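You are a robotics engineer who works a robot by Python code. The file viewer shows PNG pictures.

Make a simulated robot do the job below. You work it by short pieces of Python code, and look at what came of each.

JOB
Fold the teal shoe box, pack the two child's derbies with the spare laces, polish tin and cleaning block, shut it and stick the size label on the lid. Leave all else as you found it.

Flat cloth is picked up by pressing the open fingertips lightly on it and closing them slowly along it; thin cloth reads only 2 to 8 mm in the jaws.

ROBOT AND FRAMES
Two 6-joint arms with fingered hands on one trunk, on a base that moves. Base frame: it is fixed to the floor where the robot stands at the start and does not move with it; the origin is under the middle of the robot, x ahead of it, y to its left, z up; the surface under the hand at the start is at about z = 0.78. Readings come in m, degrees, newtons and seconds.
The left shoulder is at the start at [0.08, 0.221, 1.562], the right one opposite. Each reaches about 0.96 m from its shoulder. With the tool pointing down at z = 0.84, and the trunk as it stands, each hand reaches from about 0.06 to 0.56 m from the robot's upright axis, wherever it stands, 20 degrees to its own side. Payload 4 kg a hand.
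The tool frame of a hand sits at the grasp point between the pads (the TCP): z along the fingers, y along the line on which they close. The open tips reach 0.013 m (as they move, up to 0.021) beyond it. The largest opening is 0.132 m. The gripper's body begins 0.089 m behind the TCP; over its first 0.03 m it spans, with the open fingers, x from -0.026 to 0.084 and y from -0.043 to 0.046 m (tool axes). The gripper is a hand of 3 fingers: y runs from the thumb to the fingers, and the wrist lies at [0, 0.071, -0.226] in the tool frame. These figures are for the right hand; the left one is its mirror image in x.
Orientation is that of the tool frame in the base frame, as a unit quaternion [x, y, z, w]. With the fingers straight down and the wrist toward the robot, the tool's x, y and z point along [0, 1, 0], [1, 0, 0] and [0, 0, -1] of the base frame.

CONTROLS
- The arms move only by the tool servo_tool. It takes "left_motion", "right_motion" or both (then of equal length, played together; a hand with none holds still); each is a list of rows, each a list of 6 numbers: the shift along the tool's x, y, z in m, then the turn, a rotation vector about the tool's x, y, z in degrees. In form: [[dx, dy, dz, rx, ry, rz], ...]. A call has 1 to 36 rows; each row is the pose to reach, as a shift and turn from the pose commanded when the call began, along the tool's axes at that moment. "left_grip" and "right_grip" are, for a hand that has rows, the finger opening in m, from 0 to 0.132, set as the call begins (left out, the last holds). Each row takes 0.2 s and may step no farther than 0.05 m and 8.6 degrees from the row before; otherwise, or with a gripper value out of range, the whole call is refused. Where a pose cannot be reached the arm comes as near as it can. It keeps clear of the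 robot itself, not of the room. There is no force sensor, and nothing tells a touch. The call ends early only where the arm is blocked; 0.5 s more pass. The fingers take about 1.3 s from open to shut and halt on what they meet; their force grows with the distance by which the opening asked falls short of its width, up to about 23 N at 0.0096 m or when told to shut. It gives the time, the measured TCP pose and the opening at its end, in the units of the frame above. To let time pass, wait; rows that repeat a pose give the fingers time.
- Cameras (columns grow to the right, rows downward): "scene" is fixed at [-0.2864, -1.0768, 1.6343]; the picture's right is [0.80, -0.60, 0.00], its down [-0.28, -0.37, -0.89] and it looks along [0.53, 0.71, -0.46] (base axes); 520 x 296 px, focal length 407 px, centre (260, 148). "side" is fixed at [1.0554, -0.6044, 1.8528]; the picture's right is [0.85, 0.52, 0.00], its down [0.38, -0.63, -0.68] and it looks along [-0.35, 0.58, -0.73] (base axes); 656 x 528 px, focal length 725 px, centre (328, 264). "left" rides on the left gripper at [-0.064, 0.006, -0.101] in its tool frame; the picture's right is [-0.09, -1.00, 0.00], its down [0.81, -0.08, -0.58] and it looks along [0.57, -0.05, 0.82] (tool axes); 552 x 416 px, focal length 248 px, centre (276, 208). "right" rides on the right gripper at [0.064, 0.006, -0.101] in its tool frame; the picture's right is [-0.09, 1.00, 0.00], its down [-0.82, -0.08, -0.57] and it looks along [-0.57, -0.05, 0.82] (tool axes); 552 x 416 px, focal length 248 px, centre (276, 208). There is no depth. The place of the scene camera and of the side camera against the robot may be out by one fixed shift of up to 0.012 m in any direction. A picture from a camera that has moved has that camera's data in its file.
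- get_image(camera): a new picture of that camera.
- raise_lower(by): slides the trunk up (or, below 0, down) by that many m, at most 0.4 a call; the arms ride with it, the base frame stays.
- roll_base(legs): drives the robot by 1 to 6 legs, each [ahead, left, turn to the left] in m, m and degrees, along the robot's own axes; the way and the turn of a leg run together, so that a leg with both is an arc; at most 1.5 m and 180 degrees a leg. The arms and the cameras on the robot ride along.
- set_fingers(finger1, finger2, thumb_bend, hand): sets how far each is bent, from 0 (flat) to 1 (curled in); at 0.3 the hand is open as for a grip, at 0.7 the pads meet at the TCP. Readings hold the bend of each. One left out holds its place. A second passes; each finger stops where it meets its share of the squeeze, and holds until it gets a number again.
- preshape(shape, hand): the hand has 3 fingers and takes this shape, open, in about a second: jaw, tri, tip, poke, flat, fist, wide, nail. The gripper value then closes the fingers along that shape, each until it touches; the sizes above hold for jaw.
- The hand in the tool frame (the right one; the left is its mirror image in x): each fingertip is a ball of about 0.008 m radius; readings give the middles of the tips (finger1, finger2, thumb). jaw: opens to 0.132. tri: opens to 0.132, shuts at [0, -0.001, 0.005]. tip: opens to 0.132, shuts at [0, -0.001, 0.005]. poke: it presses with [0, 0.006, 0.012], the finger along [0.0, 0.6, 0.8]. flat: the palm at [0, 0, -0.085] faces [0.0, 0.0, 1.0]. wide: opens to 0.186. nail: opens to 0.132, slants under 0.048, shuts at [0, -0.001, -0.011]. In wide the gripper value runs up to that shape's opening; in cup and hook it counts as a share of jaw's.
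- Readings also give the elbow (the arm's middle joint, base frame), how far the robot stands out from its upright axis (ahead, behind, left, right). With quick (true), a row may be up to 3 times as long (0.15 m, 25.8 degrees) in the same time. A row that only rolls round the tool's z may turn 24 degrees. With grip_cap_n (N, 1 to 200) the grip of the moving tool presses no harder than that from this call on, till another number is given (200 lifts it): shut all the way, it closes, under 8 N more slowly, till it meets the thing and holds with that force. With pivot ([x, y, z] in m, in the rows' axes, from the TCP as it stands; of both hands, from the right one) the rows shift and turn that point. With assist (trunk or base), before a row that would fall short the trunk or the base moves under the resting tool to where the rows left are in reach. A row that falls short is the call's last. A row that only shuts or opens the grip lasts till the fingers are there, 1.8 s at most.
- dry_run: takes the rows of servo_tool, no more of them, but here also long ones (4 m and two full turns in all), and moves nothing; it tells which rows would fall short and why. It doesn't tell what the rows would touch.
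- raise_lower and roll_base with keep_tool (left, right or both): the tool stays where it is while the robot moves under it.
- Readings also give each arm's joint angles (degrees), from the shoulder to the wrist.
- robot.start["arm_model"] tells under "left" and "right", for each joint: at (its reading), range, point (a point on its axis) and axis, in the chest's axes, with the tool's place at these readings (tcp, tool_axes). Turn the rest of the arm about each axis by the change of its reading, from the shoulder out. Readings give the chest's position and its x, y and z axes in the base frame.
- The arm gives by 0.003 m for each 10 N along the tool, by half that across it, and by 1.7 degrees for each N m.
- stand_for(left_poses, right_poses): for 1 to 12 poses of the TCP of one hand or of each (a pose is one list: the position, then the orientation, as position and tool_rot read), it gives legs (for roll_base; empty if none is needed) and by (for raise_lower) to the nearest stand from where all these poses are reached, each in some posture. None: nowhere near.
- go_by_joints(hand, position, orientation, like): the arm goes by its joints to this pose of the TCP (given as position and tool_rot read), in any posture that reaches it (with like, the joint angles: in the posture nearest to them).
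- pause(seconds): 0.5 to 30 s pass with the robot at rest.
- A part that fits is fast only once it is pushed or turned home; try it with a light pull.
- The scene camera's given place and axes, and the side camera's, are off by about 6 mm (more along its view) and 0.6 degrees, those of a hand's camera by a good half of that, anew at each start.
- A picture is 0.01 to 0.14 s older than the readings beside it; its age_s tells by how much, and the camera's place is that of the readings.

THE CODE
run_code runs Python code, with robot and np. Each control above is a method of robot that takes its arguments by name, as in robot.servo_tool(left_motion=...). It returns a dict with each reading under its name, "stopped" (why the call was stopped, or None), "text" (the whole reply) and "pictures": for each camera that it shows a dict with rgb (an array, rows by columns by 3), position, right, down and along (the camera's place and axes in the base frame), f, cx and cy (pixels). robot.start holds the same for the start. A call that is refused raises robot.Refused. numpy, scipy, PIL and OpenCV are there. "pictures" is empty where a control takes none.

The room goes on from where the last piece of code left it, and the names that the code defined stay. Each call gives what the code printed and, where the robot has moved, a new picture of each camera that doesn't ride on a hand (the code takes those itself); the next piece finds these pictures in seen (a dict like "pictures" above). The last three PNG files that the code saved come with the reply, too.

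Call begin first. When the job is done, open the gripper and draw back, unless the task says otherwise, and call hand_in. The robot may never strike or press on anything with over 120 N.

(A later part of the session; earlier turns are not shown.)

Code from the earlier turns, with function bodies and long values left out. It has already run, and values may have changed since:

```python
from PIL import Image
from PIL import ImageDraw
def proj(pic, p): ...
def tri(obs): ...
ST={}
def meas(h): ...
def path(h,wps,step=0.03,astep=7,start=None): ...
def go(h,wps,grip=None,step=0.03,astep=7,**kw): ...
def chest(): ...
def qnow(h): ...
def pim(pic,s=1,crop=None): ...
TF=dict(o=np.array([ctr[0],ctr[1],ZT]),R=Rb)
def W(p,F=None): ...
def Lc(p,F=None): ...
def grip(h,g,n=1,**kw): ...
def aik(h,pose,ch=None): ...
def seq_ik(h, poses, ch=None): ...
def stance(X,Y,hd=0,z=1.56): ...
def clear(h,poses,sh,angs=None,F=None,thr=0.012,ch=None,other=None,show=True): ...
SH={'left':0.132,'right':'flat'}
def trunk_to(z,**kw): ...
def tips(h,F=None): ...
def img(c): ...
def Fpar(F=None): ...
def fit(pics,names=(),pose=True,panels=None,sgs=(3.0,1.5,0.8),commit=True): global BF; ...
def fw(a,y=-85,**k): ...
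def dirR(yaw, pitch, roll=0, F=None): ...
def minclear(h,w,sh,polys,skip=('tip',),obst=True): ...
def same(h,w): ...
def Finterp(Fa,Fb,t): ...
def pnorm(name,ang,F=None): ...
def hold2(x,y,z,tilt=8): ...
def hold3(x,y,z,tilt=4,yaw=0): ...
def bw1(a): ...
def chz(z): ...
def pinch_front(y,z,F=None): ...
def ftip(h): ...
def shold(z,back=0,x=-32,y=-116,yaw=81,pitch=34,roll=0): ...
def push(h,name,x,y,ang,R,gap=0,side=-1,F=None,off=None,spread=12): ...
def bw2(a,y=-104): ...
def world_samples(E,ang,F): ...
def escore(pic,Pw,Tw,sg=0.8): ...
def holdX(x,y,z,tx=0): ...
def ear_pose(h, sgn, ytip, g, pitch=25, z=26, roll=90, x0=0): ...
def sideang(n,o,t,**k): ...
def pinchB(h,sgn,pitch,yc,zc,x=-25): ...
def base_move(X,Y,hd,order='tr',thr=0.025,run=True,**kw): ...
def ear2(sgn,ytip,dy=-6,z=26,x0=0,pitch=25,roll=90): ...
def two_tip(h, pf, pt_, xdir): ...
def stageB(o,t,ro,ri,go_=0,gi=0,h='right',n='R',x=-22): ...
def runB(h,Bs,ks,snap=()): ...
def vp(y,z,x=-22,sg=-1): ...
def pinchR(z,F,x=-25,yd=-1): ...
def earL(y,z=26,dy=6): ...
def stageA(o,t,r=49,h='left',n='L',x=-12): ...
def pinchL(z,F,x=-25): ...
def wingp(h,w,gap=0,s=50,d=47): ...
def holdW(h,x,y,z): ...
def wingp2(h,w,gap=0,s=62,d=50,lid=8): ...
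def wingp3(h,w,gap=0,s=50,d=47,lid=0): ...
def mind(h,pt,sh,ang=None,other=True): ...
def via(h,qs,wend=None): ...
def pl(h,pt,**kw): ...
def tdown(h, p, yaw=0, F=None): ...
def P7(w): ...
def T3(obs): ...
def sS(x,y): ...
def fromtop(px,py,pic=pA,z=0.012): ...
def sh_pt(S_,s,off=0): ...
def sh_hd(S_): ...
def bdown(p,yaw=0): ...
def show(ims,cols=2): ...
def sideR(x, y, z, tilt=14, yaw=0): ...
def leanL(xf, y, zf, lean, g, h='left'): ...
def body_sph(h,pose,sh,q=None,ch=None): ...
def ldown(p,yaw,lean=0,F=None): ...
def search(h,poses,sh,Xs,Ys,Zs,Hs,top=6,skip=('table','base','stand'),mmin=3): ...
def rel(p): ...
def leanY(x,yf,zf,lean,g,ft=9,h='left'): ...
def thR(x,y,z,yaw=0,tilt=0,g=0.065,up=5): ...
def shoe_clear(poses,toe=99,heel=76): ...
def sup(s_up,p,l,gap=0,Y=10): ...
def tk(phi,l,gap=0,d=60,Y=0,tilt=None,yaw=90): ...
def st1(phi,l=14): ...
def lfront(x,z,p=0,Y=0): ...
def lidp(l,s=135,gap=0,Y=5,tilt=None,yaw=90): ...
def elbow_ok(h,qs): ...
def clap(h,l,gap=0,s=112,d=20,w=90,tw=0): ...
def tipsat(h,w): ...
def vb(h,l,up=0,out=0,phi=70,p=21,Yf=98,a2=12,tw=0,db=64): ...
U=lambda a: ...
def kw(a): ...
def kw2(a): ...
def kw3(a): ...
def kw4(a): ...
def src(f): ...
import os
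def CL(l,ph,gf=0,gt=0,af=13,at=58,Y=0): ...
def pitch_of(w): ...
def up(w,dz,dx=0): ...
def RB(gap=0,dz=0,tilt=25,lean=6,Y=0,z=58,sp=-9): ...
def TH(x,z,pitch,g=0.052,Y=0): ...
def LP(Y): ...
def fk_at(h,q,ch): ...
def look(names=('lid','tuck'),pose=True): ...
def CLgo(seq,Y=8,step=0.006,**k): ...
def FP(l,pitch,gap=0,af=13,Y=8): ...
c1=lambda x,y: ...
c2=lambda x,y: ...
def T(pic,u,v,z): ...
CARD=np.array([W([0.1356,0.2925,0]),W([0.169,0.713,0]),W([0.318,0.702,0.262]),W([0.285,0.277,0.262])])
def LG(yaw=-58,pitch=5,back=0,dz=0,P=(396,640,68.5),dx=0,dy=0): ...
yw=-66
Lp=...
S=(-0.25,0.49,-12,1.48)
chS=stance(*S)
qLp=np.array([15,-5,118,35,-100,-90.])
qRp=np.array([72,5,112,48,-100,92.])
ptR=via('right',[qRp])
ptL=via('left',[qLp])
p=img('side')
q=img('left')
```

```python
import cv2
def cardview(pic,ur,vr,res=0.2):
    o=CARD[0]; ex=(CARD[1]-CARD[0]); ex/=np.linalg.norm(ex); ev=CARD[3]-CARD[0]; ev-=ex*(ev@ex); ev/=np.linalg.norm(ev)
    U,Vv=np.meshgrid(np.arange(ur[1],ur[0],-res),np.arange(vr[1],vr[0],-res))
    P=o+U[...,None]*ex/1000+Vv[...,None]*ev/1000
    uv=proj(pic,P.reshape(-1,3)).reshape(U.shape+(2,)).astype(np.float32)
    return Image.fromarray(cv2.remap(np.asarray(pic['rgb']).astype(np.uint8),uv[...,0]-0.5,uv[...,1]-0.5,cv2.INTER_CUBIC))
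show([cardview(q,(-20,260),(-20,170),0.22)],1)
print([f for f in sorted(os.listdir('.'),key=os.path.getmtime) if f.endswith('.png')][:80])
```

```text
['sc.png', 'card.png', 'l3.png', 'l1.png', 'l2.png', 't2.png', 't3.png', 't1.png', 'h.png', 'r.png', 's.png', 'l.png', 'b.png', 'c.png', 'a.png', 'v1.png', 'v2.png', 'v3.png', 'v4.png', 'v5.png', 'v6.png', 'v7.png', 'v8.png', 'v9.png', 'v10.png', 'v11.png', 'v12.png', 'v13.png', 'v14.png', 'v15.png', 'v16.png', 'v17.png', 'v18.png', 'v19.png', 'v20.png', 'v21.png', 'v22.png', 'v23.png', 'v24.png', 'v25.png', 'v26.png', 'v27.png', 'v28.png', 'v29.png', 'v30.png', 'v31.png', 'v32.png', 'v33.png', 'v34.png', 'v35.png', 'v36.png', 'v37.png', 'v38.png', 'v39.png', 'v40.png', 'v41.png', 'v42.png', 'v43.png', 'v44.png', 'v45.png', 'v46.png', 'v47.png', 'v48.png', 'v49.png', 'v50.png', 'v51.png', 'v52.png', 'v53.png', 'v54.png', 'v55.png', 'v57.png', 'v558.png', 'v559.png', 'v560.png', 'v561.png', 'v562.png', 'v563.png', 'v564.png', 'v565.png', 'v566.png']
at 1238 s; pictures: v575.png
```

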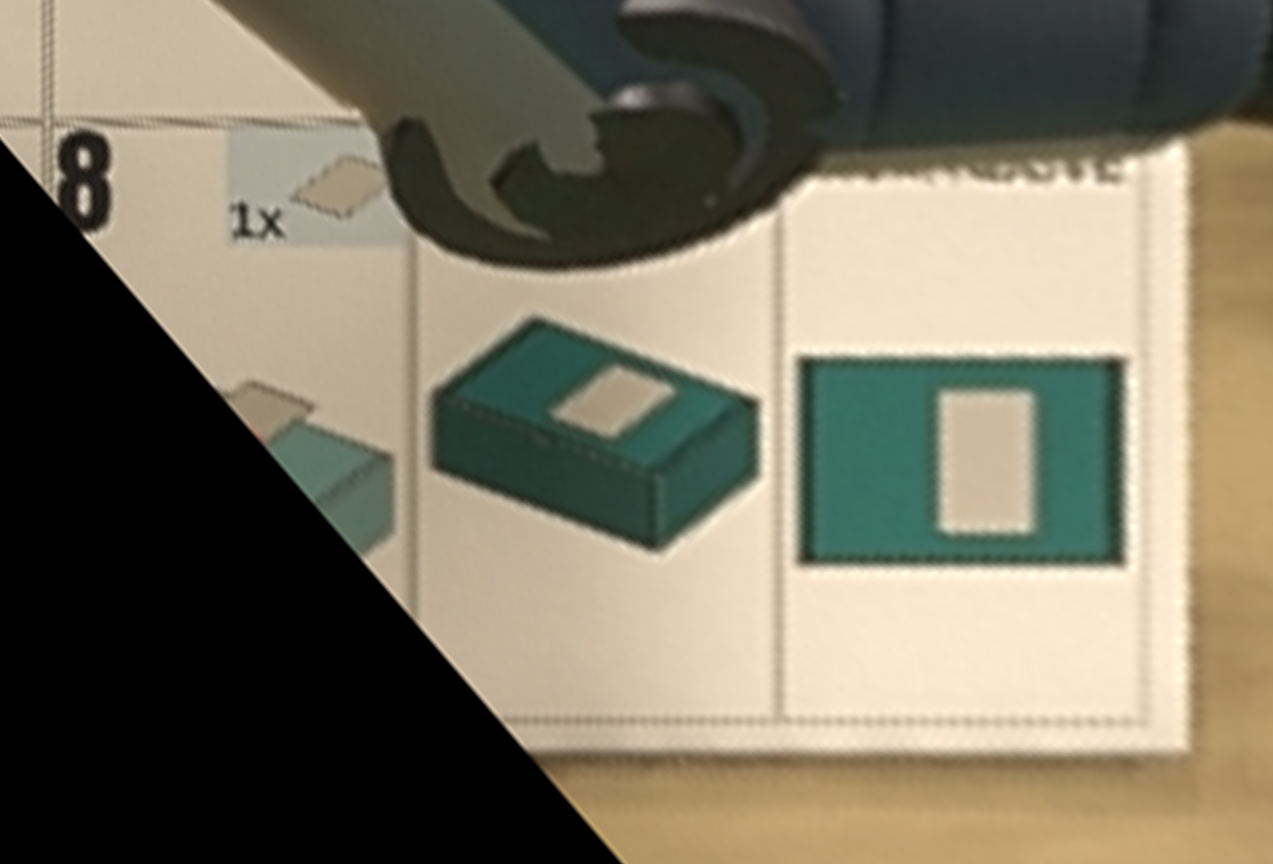

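```python
assert base_move(-0.255,0.49,-12,'tr')
c0=chest(); chS=(c0[0]+[0,0,1.48-c0[0][2]],c0[1])
sol=[[a for a in aik('left',w,chS) if a[4]<0][0] for w in Lp]
print(np.round(sol)); 
ptL=via('left',[sol[0]]); print(len(ptL),mind('left',ptL,0.052)); 
clear('left',Lp,0.02,ch=chS,thr=0.05)
clear('right',[fk_at('right',qRp,chS)],0.05,ch=chS,thr=0.1)
```

```text
base [-0.2583  0.4922  0.7967] [0.1384, 0.3425, 4.5]
[[  45.   14.   79.   45.  -99.  -93.]
 [  40.   22.   43.   47.  -75. -111.]
 [  38.   26.   32.   49.  -69. -115.]
 [  32.   28.   27.   52.  -63. -114.]
 [  33.   21.   47.   48.  -72. -104.]
 [  39.   20.   63.   45.  -87.  -97.]
 [  39.   19.   86.   46. -103.  -81.]]
9 (np.float64(0.028940845621592763), ('card', 'th'))
left near: disp-f2tip 11@3, disp-thtip 14@3, disp-th 17@3, stand-th 17@3, table-th 18@3, disp-f2 18@3, card-cam 21@4, disp-f1tip 27@3, card-f1tip 31@0, gus2-f1 32@3, card-f1 33@0, disp-f1 33@3, gus2-f1tip 33@3, table-palm 35@3, stand-palm 38@3, rack-arm 39@0, gus2-th 44@3, gus2-thtip 44@3, table-thtip 45@3, stand-thtip 45@2
right near:
at 1240 s; pictures: scene, side
```

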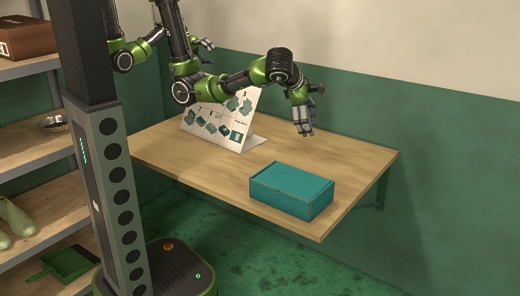

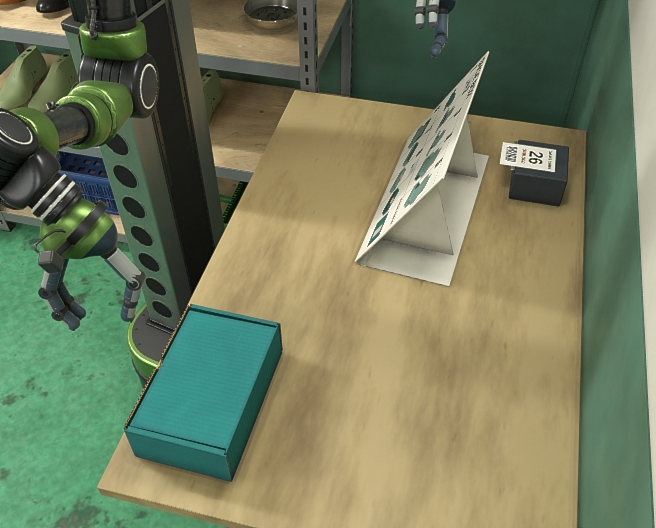

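```python
chS=(c0[0]+[0,0,1.465-c0[0][2]],c0[1])
w0=LG(yw,back=100,dz=160,dx=15)
q0=[a for a in aik('left',w0,chS) if a[4]<0][0]; print(q0.round())
ptL=via('left',[np.array([40,8,100,42,-103,-92.]),q0]); print(len(ptL),mind('left',ptL,0.03))
clear('left',[(w0[0]+[0,0,d],w0[1]) for d in np.linspace(0,0.115,8)],0.03,ch=stance(5,5),thr=0.05)
assert mind('left',ptL,0.03)[0]>0.03
pl('left',ptL,chk=False,lg=0.03); SH['left']=0.03
trunk_to(1.465)
print((Lc(meas('left')[0])*1000).round(),(Lc(w0[0])*1000).round())
qa=img('left'); show([pim(qa,2)],1)
```

```text
[ 43.  16.  79.  45. -98. -91.]
10 (np.float64(0.04758336873619113), ('rack', 'arm'))
left near: card-f1tip 39@0, card-f1 39@0
left at [0.67   0.7576 1.1341] err mm [-1.3  2.4  0.8] deg [ 0.2  0.  -0.2] w 0.0306 J [ 43.2  15.5  80.4  45.2 -98.8 -90.8]
trunk 1.4652 None
[366. 737. 238.] [368. 736. 238.]
at 1245 s; pictures: scene, side, v576.png
```

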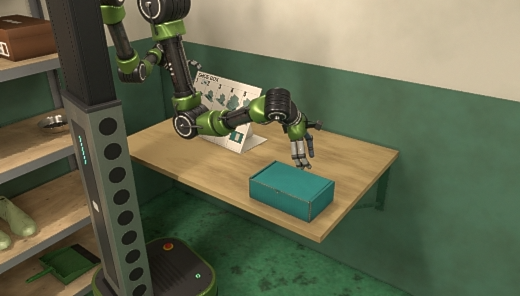

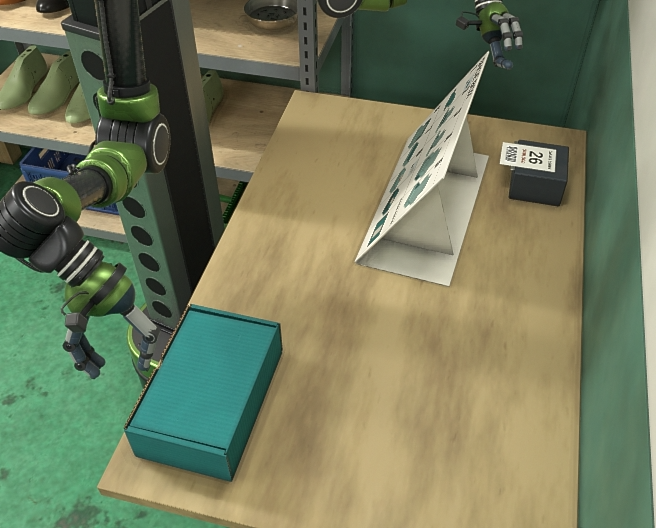

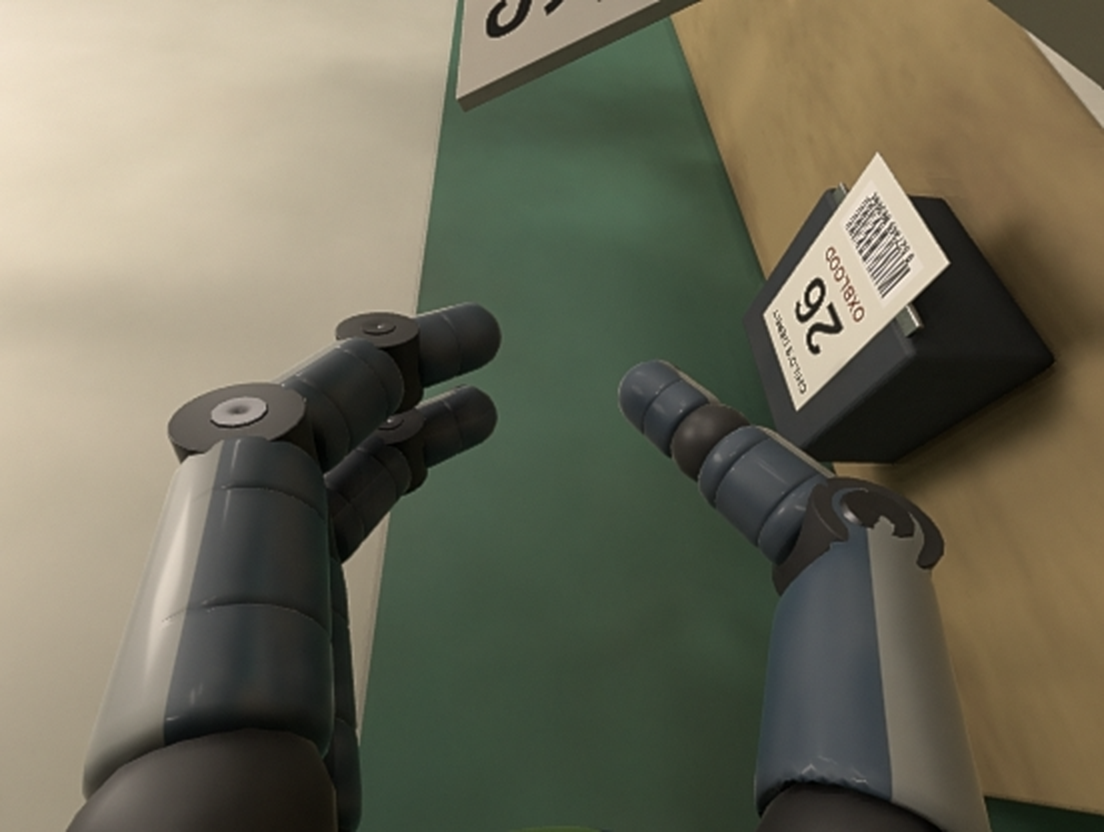

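```python
w1=LG(yw,back=75,dz=70,dx=5); w2=LG(yw,back=55,dz=15)
pt=path('left',[w1,w2],step=0.02); clear('left',pt,0.03,thr=0.03); print(seq_ik('left',pt)[0])
go('left',[w1],step=0.02); qb=img('left')
go('left',[w2],step=0.02); qc=img('left')
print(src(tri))
show([pim(qb,2)],1); show([pim(qc,2)],1)
```

```text
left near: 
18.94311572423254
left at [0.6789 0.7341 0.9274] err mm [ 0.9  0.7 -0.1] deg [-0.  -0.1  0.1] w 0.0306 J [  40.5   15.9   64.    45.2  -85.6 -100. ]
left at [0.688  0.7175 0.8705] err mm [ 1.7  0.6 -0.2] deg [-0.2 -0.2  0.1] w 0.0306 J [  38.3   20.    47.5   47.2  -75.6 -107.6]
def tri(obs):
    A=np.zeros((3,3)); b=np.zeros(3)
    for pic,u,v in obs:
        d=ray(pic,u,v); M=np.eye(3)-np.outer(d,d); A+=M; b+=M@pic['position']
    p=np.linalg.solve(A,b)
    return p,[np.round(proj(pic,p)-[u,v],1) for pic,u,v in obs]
at 1249 s; pictures: scene, side, v577.png, v578.png
```

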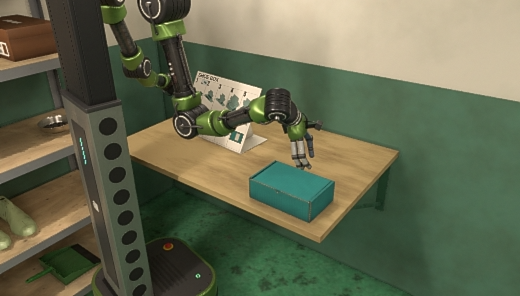

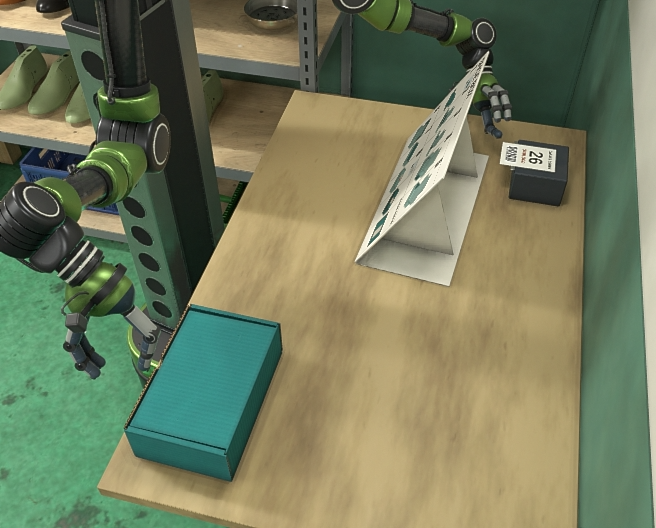

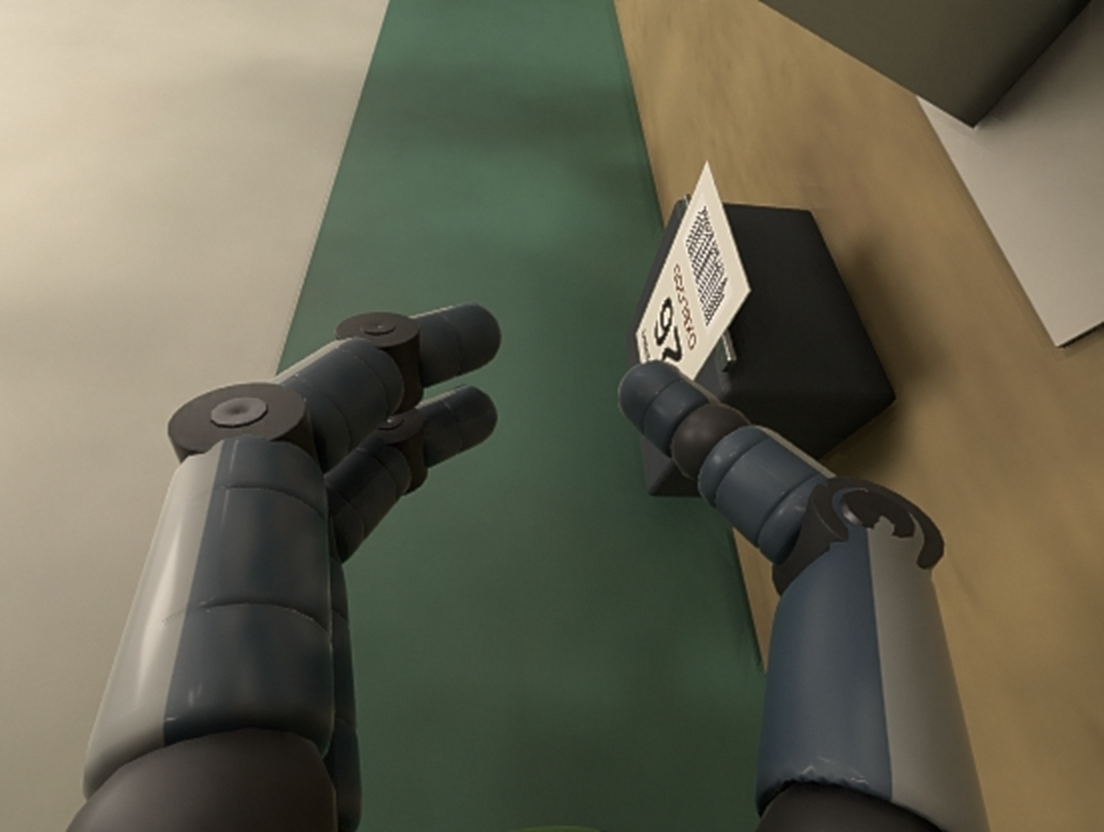

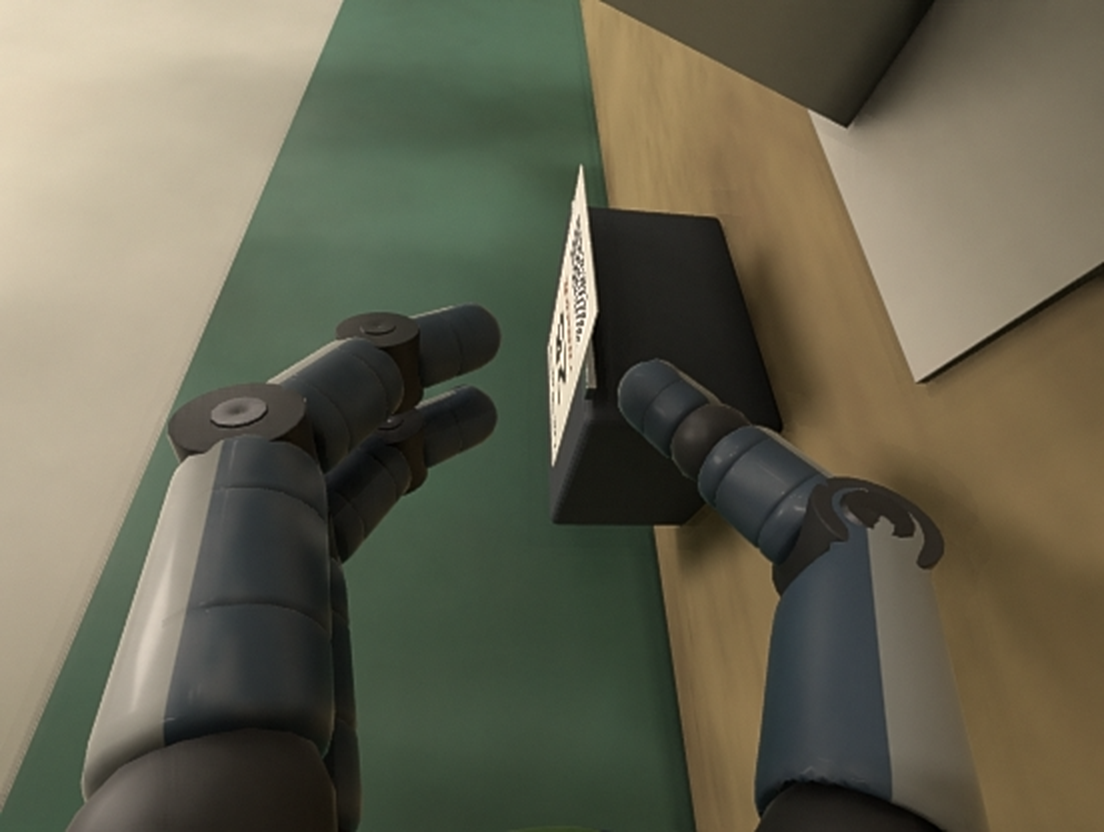

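```python
ps=img('side')
O=dict(FR=[(qa,877.5,151.5),(qb,707,160),(qc,581,164)],FL=[(qa,950,262),(qb,750.5,290),(qc,597.5,314)],BL=[(qa,797,411),(qc,554,467)],BR=[(qa,763,315),(qb,636,337),(qc,548,349)],bar=[(qa,922,326),(qb,735,362),(qc,595,390)],dfl=[(qa,1055,360),(qb,896,398),(qc,782,428)])
sd=dict(FR=(146,388),FL=(182,170),BL=(713,246),BR=(700,472))
LC={}
for n,o in O.items():
    o=[(pc_,u/2,v/2) for pc_,u,v in o]
    P,e=tri(o); s=''
    if n in sd:
        P2,e2=tri(o+[(ps,)+c2(*sd[n])]); s=f'with side {(Lc(P2)*1000).round(1)} {np.abs(e2).max():.1f}'; LC[n]=P2
    print(n,(Lc(P)*1000).round(1),np.abs(e).max(),s)
print(tips('left',TF).round(1))
for t in tips('left',TF): print((proj(qc,W(t/1000))*2).round(),proj(ps,W(t/1000)).round(1))
show([pim(ps,8,(460,70,580,190))],1)
```

```text
FR [389.3 574.6  72.4] 0.9 with side [385.5 578.9  74.1] 3.0
FL [389.5 652.1  71.7] 0.6 with side [385.4 655.4  73.9] 3.9
BL [506.  651.7  71.7] 0.0 with side [497.9 655.5  74.3] 2.5
BR [506.  575.5  72.8] 1.3 with side [499.5 580.1  74.4] 2.1
bar [415.2 664.   68.5] 0.8 
dfl [424.7 671.6  -4.5] 0.7 
[[365.4 683.8 110.1]
 [387.4 693.1 111.1]
 [373.9 692.5  64.1]]
[468. 335.] [499.1 119.3]
[464. 416.] [509.8 117.9]
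[652. 394.] [499.9 134.6]
at 1249 s; pictures: v579.png
```

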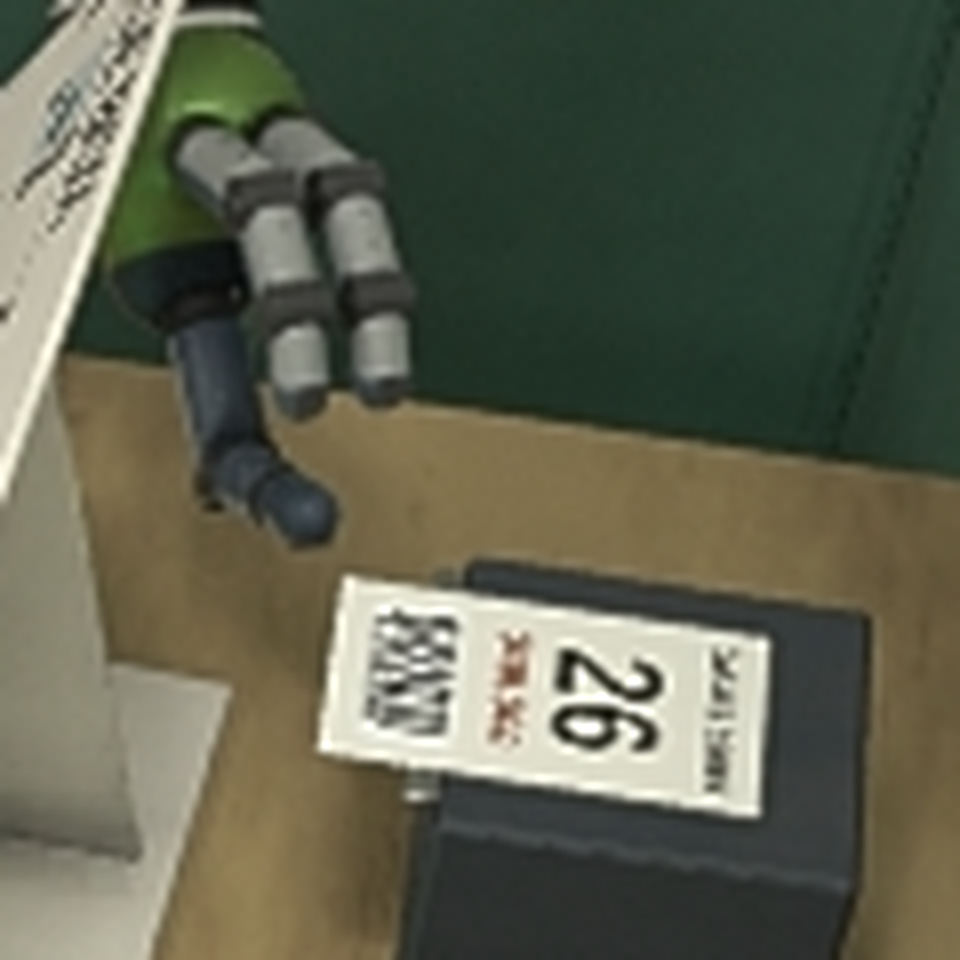

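```python
PG=(402.5,635,72.3)
go('left',[LG(yw,pitch=4,back=45,P=PG)],grip=0.02,step=0.01); SH['left']=0.02
pt=path('left',[LG(yw,pitch=4,back=12,P=PG)],step=0.008); clear('left',pt,0.02,thr=0.03)
pl('left',pt); print(tips('left',TF).round(1))
qd=img('left'); ps=img('side')
show([pim(qd,2),pim(ps,7,(460,85,580,205))],2)
```

```text
left at [0.7026 0.7074 0.8583] err mm [2.1 0.8 0.5] deg [-0.  -0.2  0.1] w 0.0197 J [  36.4   23.3   39.3   49.6  -71.1 -110.6]
left near: disp-thtip 12@4, disp-f2tip 14@4, disp-th 15@4, stand-th 19@0, table-th 22@4, disp-f2 22@4, disp-f1tip 28@4
left at [0.7248 0.6824 0.8547] err mm [ 2.7  0.6 -0.8] deg [ 0.1 -0.1  0.1] w 0.0196 J [  32.4   23.9   37.9   50.8  -67.9 -108.8]
[[390.  639.5  89.5]
 [412.  648.5  89.8]
 [399.6 647.6  54.4]]
at 1251 s; pictures: scene, side
```

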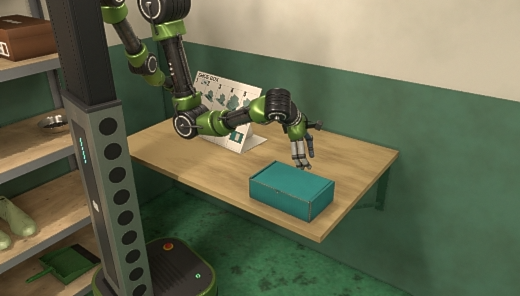

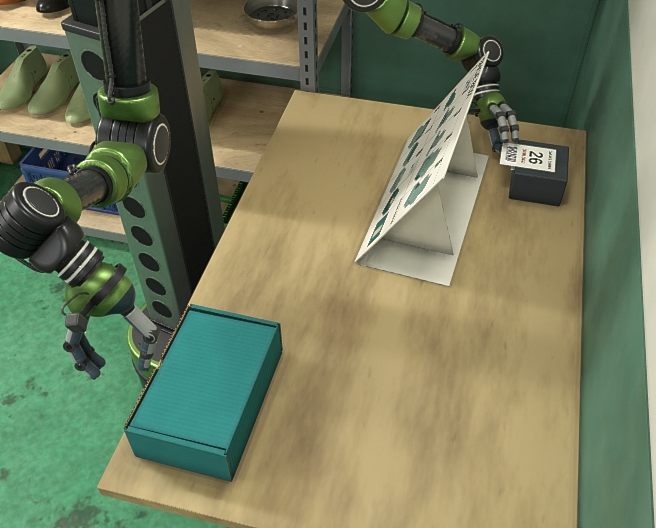

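```python
def poly_on(pic,Ps,s=2,crop=None,col=(255,40,40,255)):
    im=pim(pic,s,crop); d=ImageDraw.Draw(im,'RGBA'); o=np.array(crop[:2]) if crop else np.zeros(2)
    for Pw in Ps:
        uv=(proj(pic,np.asarray(Pw))-o)*s; d.line([tuple(p) for p in uv]+[tuple(uv[0])],fill=col,width=1)
    return im
LB0=[W(np.array(a)/1000) for a in [(389.4,574.6,72),(389.4,652,72),(506,652,72),(506,574.6,72)]]
show([poly_on(qd,[LB0],2)],1); show([pim(ps,7,(460,85,580,205))],1)
```

```text
at 1251 s; pictures: v581.png, v582.png
```

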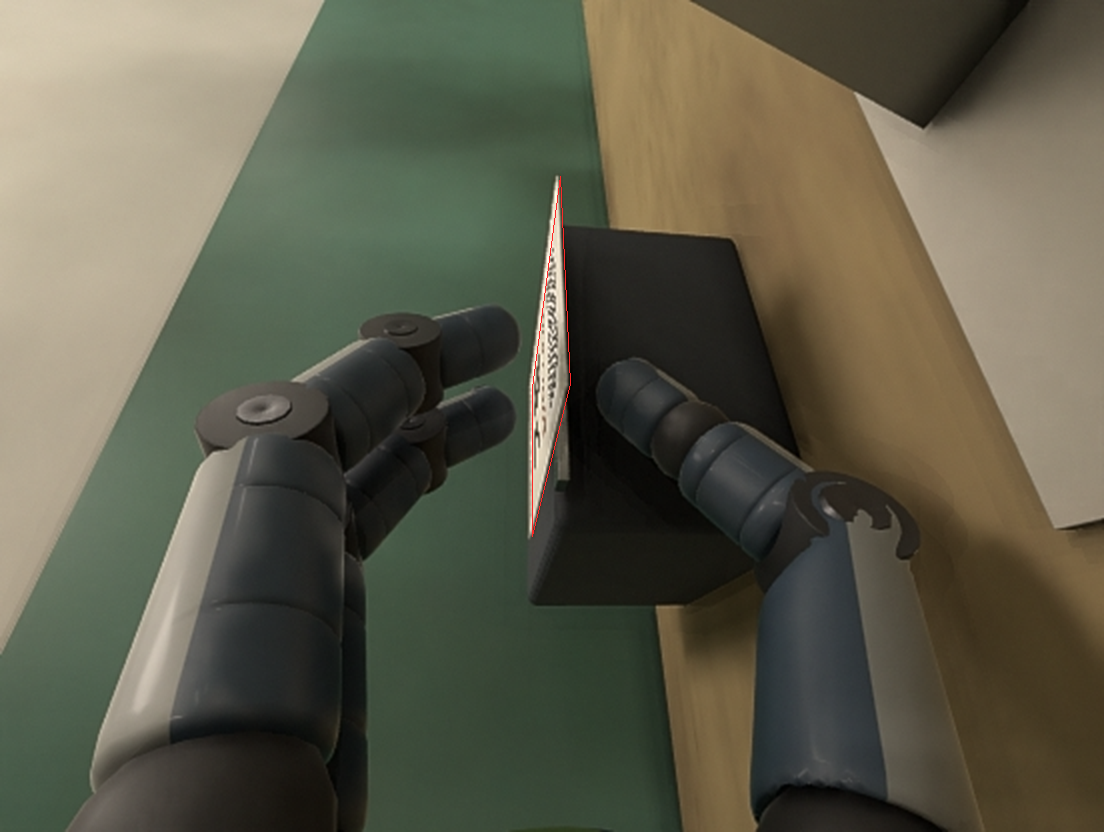

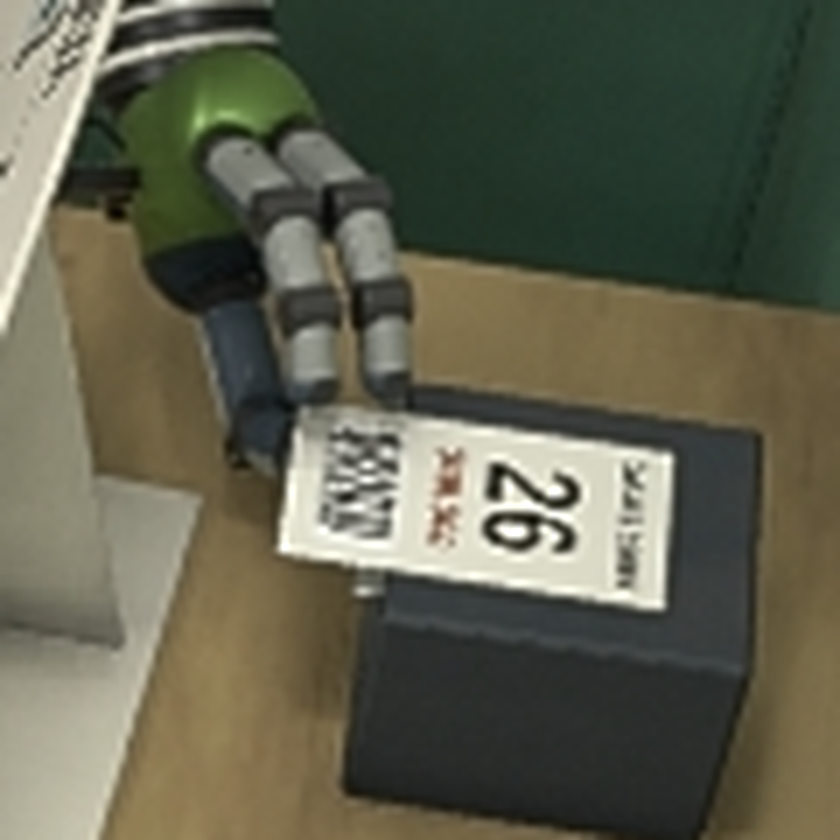

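```python
PG=(402.0,634,72.8)
go('left',[LG(yw,pitch=4,back=0,P=PG)],step=0.005); print(tips('left',TF).round(1))
grip('left',0.008,n=2); print(tips('left',TF).round(1))
grip('left',0.0,n=4,grip_cap_n=7); SH['left']=0.0
print(ST['left_width'],tips('left',TF).round(1),ST['left_fingertips'])
qe=img('left'); ps=img('side')
show([poly_on(qe,[LB0],2)],1); show([pim(ps,7,(460,85,580,205))],1)
```

```text
left at [0.7302 0.6734 0.8548] err mm [ 0.4  1.8 -0.3] deg [ 0.  -0.2  0.1] w 0.0196 J [  30.9   24.1   37.3   51.3  -66.7 -108.2]
[[392.5 629.3  89.6]
 [414.5 638.4  89.9]
 [402.2 637.3  54.5]]
[[392.8 630.3  83.7]
 [415.1 639.1  83.8]
 [402.4 636.8  60.2]]
0.0 [[392.6 628.8  80.1]
 [415.4 639.3  80.3]
 [403.8 636.3  65.9]] [[-0.0129, 0.0071, 0.0051], [0.0122, 0.0072, 0.0048], [0.0003, -0.0073, 0.0038]]
at 1254 s; pictures: scene, side, v583.png, v584.png
```

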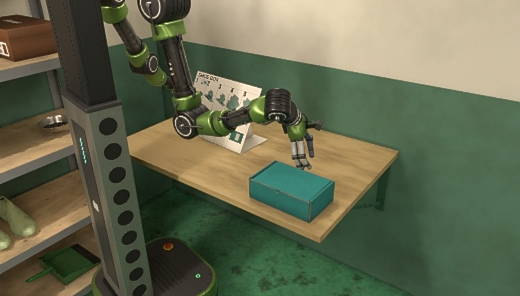

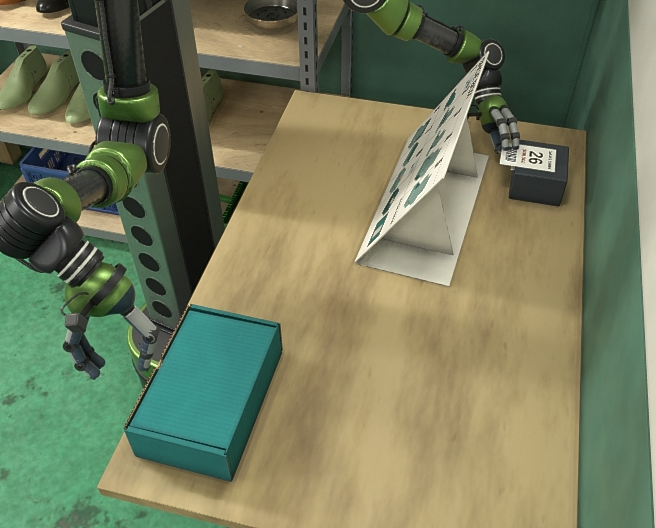

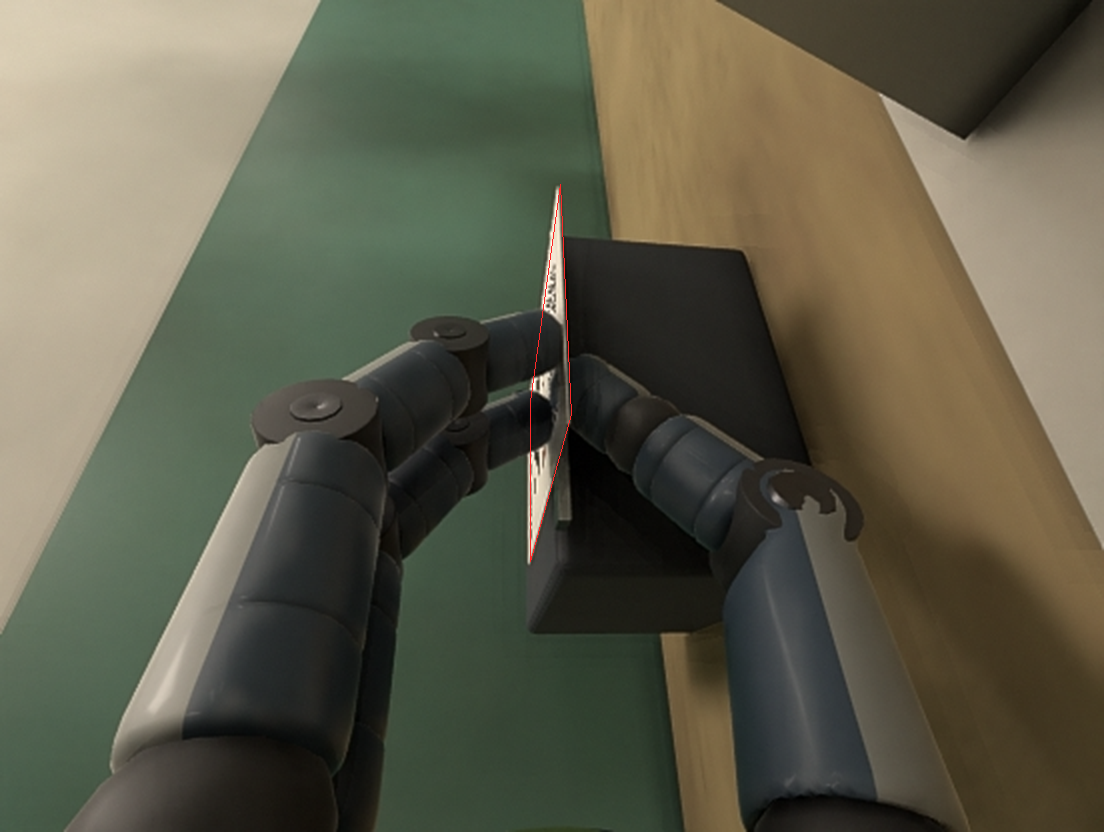

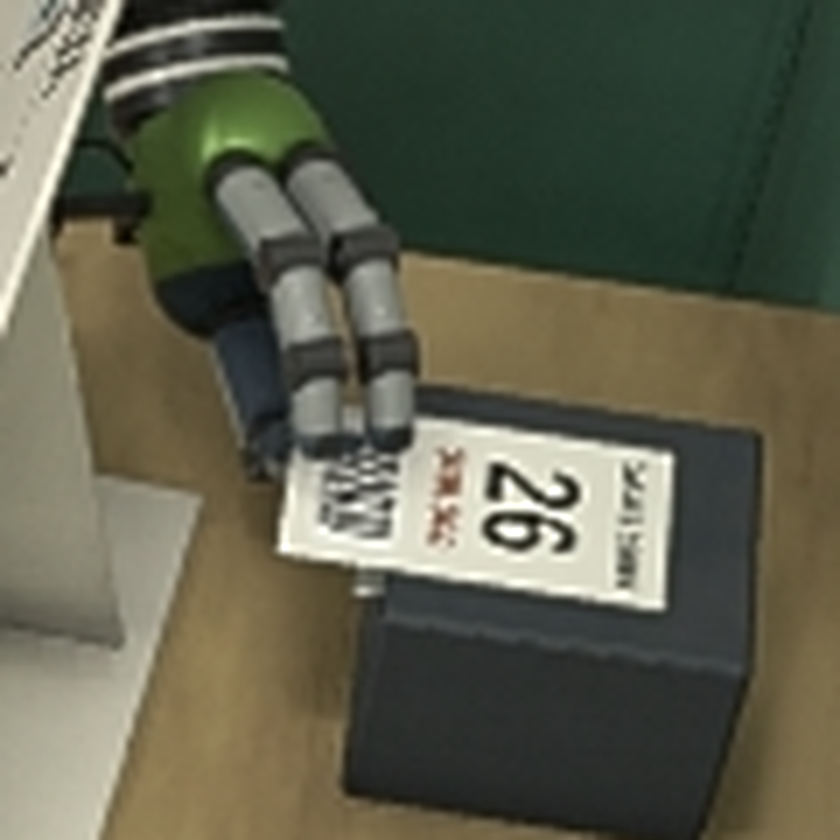

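```python
grip('left',0.0,n=2,grip_cap_n=12)
Hg=meas('left')
LBt=[Hg[1].inv().apply(P-Hg[0]) for P in LB0]
def LBw(w=None):
    w=w or meas('left'); return [w[0]+w[1].apply(a) for a in LBt]
go('left',[LG(yw,pitch=4,P=PG,dx=-8,dz=2)],step=0.002)
print(ST['left_width'],ST['left_fingertips'])
qe=img('left'); ps=img('side')
show([poly_on(qe,[LBw()],2)],1); show([poly_on(ps,[LBw()],7,(460,85,580,205))],1)
```

```text
left at [0.7236 0.6701 0.8576] err mm [1.5 0.8 0.5] deg [ 0.  -0.1  0. ] w 0.0 J [  31.1   21.7   41.7   50.6  -68.  -106.7]
0.0 [[-0.0124, 0.0056, 0.0044], [0.0115, 0.0059, 0.0045], [-0.0003, -0.0061, 0.0028]]
at 1256 s; pictures: scene, side, v585.png, v586.png
```

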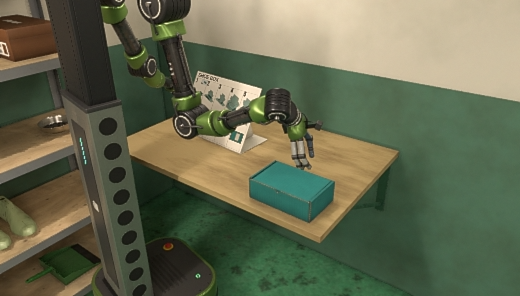

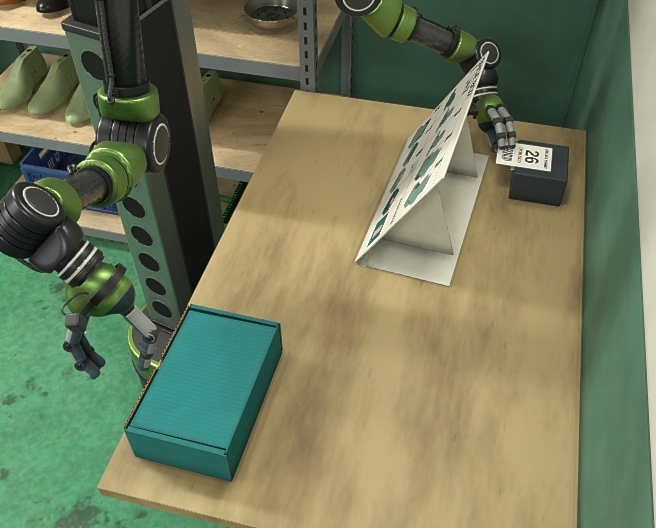

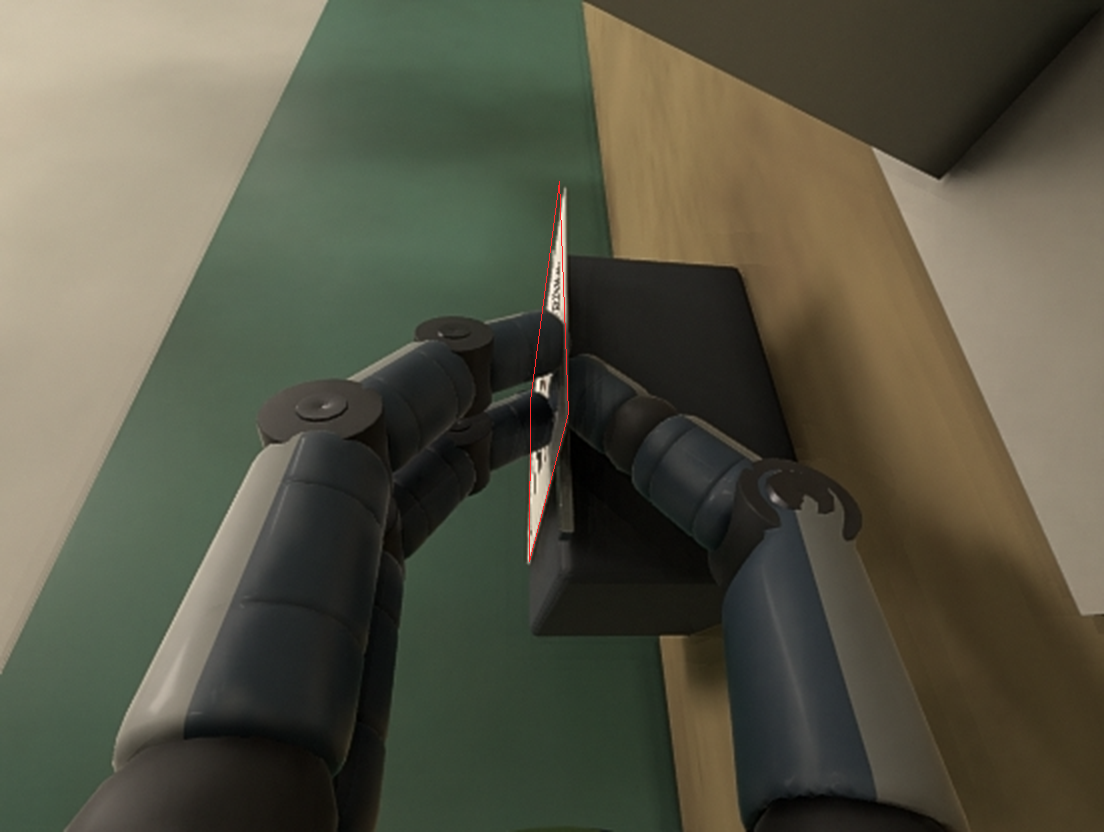

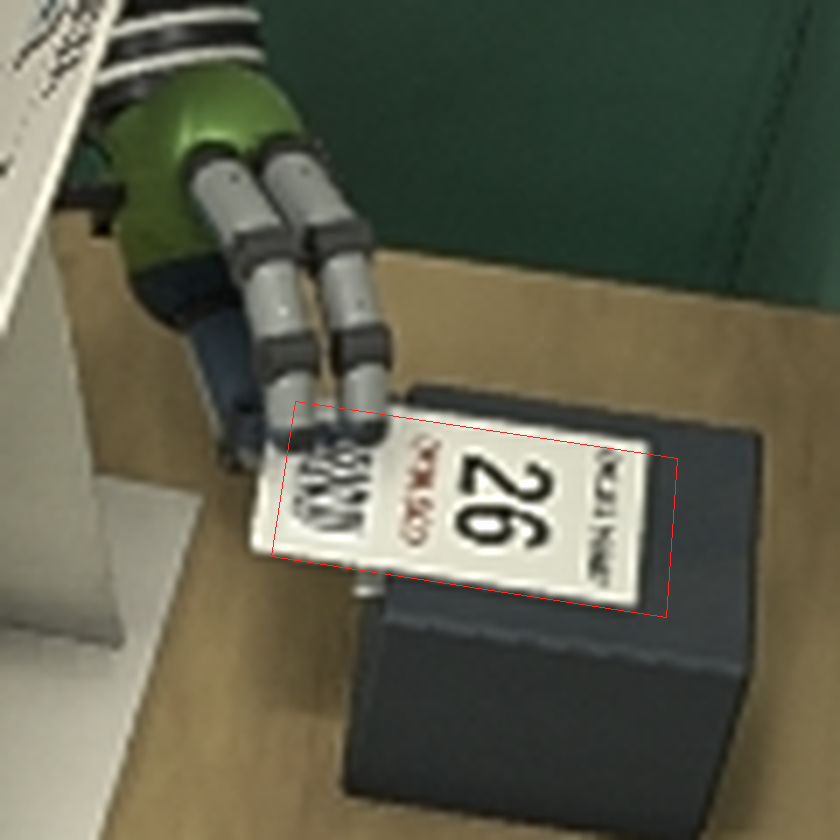

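```python
go('left',[LG(yw,pitch=4,P=PG,dx=-4,dz=25,dy=5)],step=0.006)
qe=img('left')
pt=path('left',[LG(yw,pitch=4,P=PG,dx=10,dz=110,dy=60),LG(yw,pitch=4,P=PG,dx=10,dz=190,dy=70)],step=0.015)
clear('left',pt,0.0,thr=0.05); print(seq_ik('left',pt)[0])
assert mind('left',pt,0.0)[0]>0.015
pl('left',pt)
qf=img('left'); ps=img('side')
show([poly_on(qe,[LBw(LG(yw,pitch=4,P=PG,dx=-4,dz=25,dy=5))],1.5),poly_on(qf,[LBw()],1.5)],2); show([poly_on(ps,[LBw()],4,(440,0,640,220))],1)
```

```text
left at [0.7262 0.6739 0.8805] err mm [ 1.7 -1.4  0.4] deg [ 0.1 -0.1  0.1] w 0.0 J [  31.5   19.6   49.4   48.9  -71.9 -102.3]
left near: card-cam 23@1, disp-th 24@0, disp-thtip 34@0, gus2-f1 38@0, gus2-f1tip 39@0, disp-f2tip 39@0, disp-f1tip 46@0, disp-f2 47@0
18.94855810441061
left at [0.7207 0.7421 1.0438] err mm [ 1.9  0.6 -1.3] deg [-0.4 -0.   0.3] w 0.0 J [ 38.1  19.7  77.5  46.8 -96.2 -85.6]
at 1261 s; pictures: scene, side, v587.png, v588.png
```

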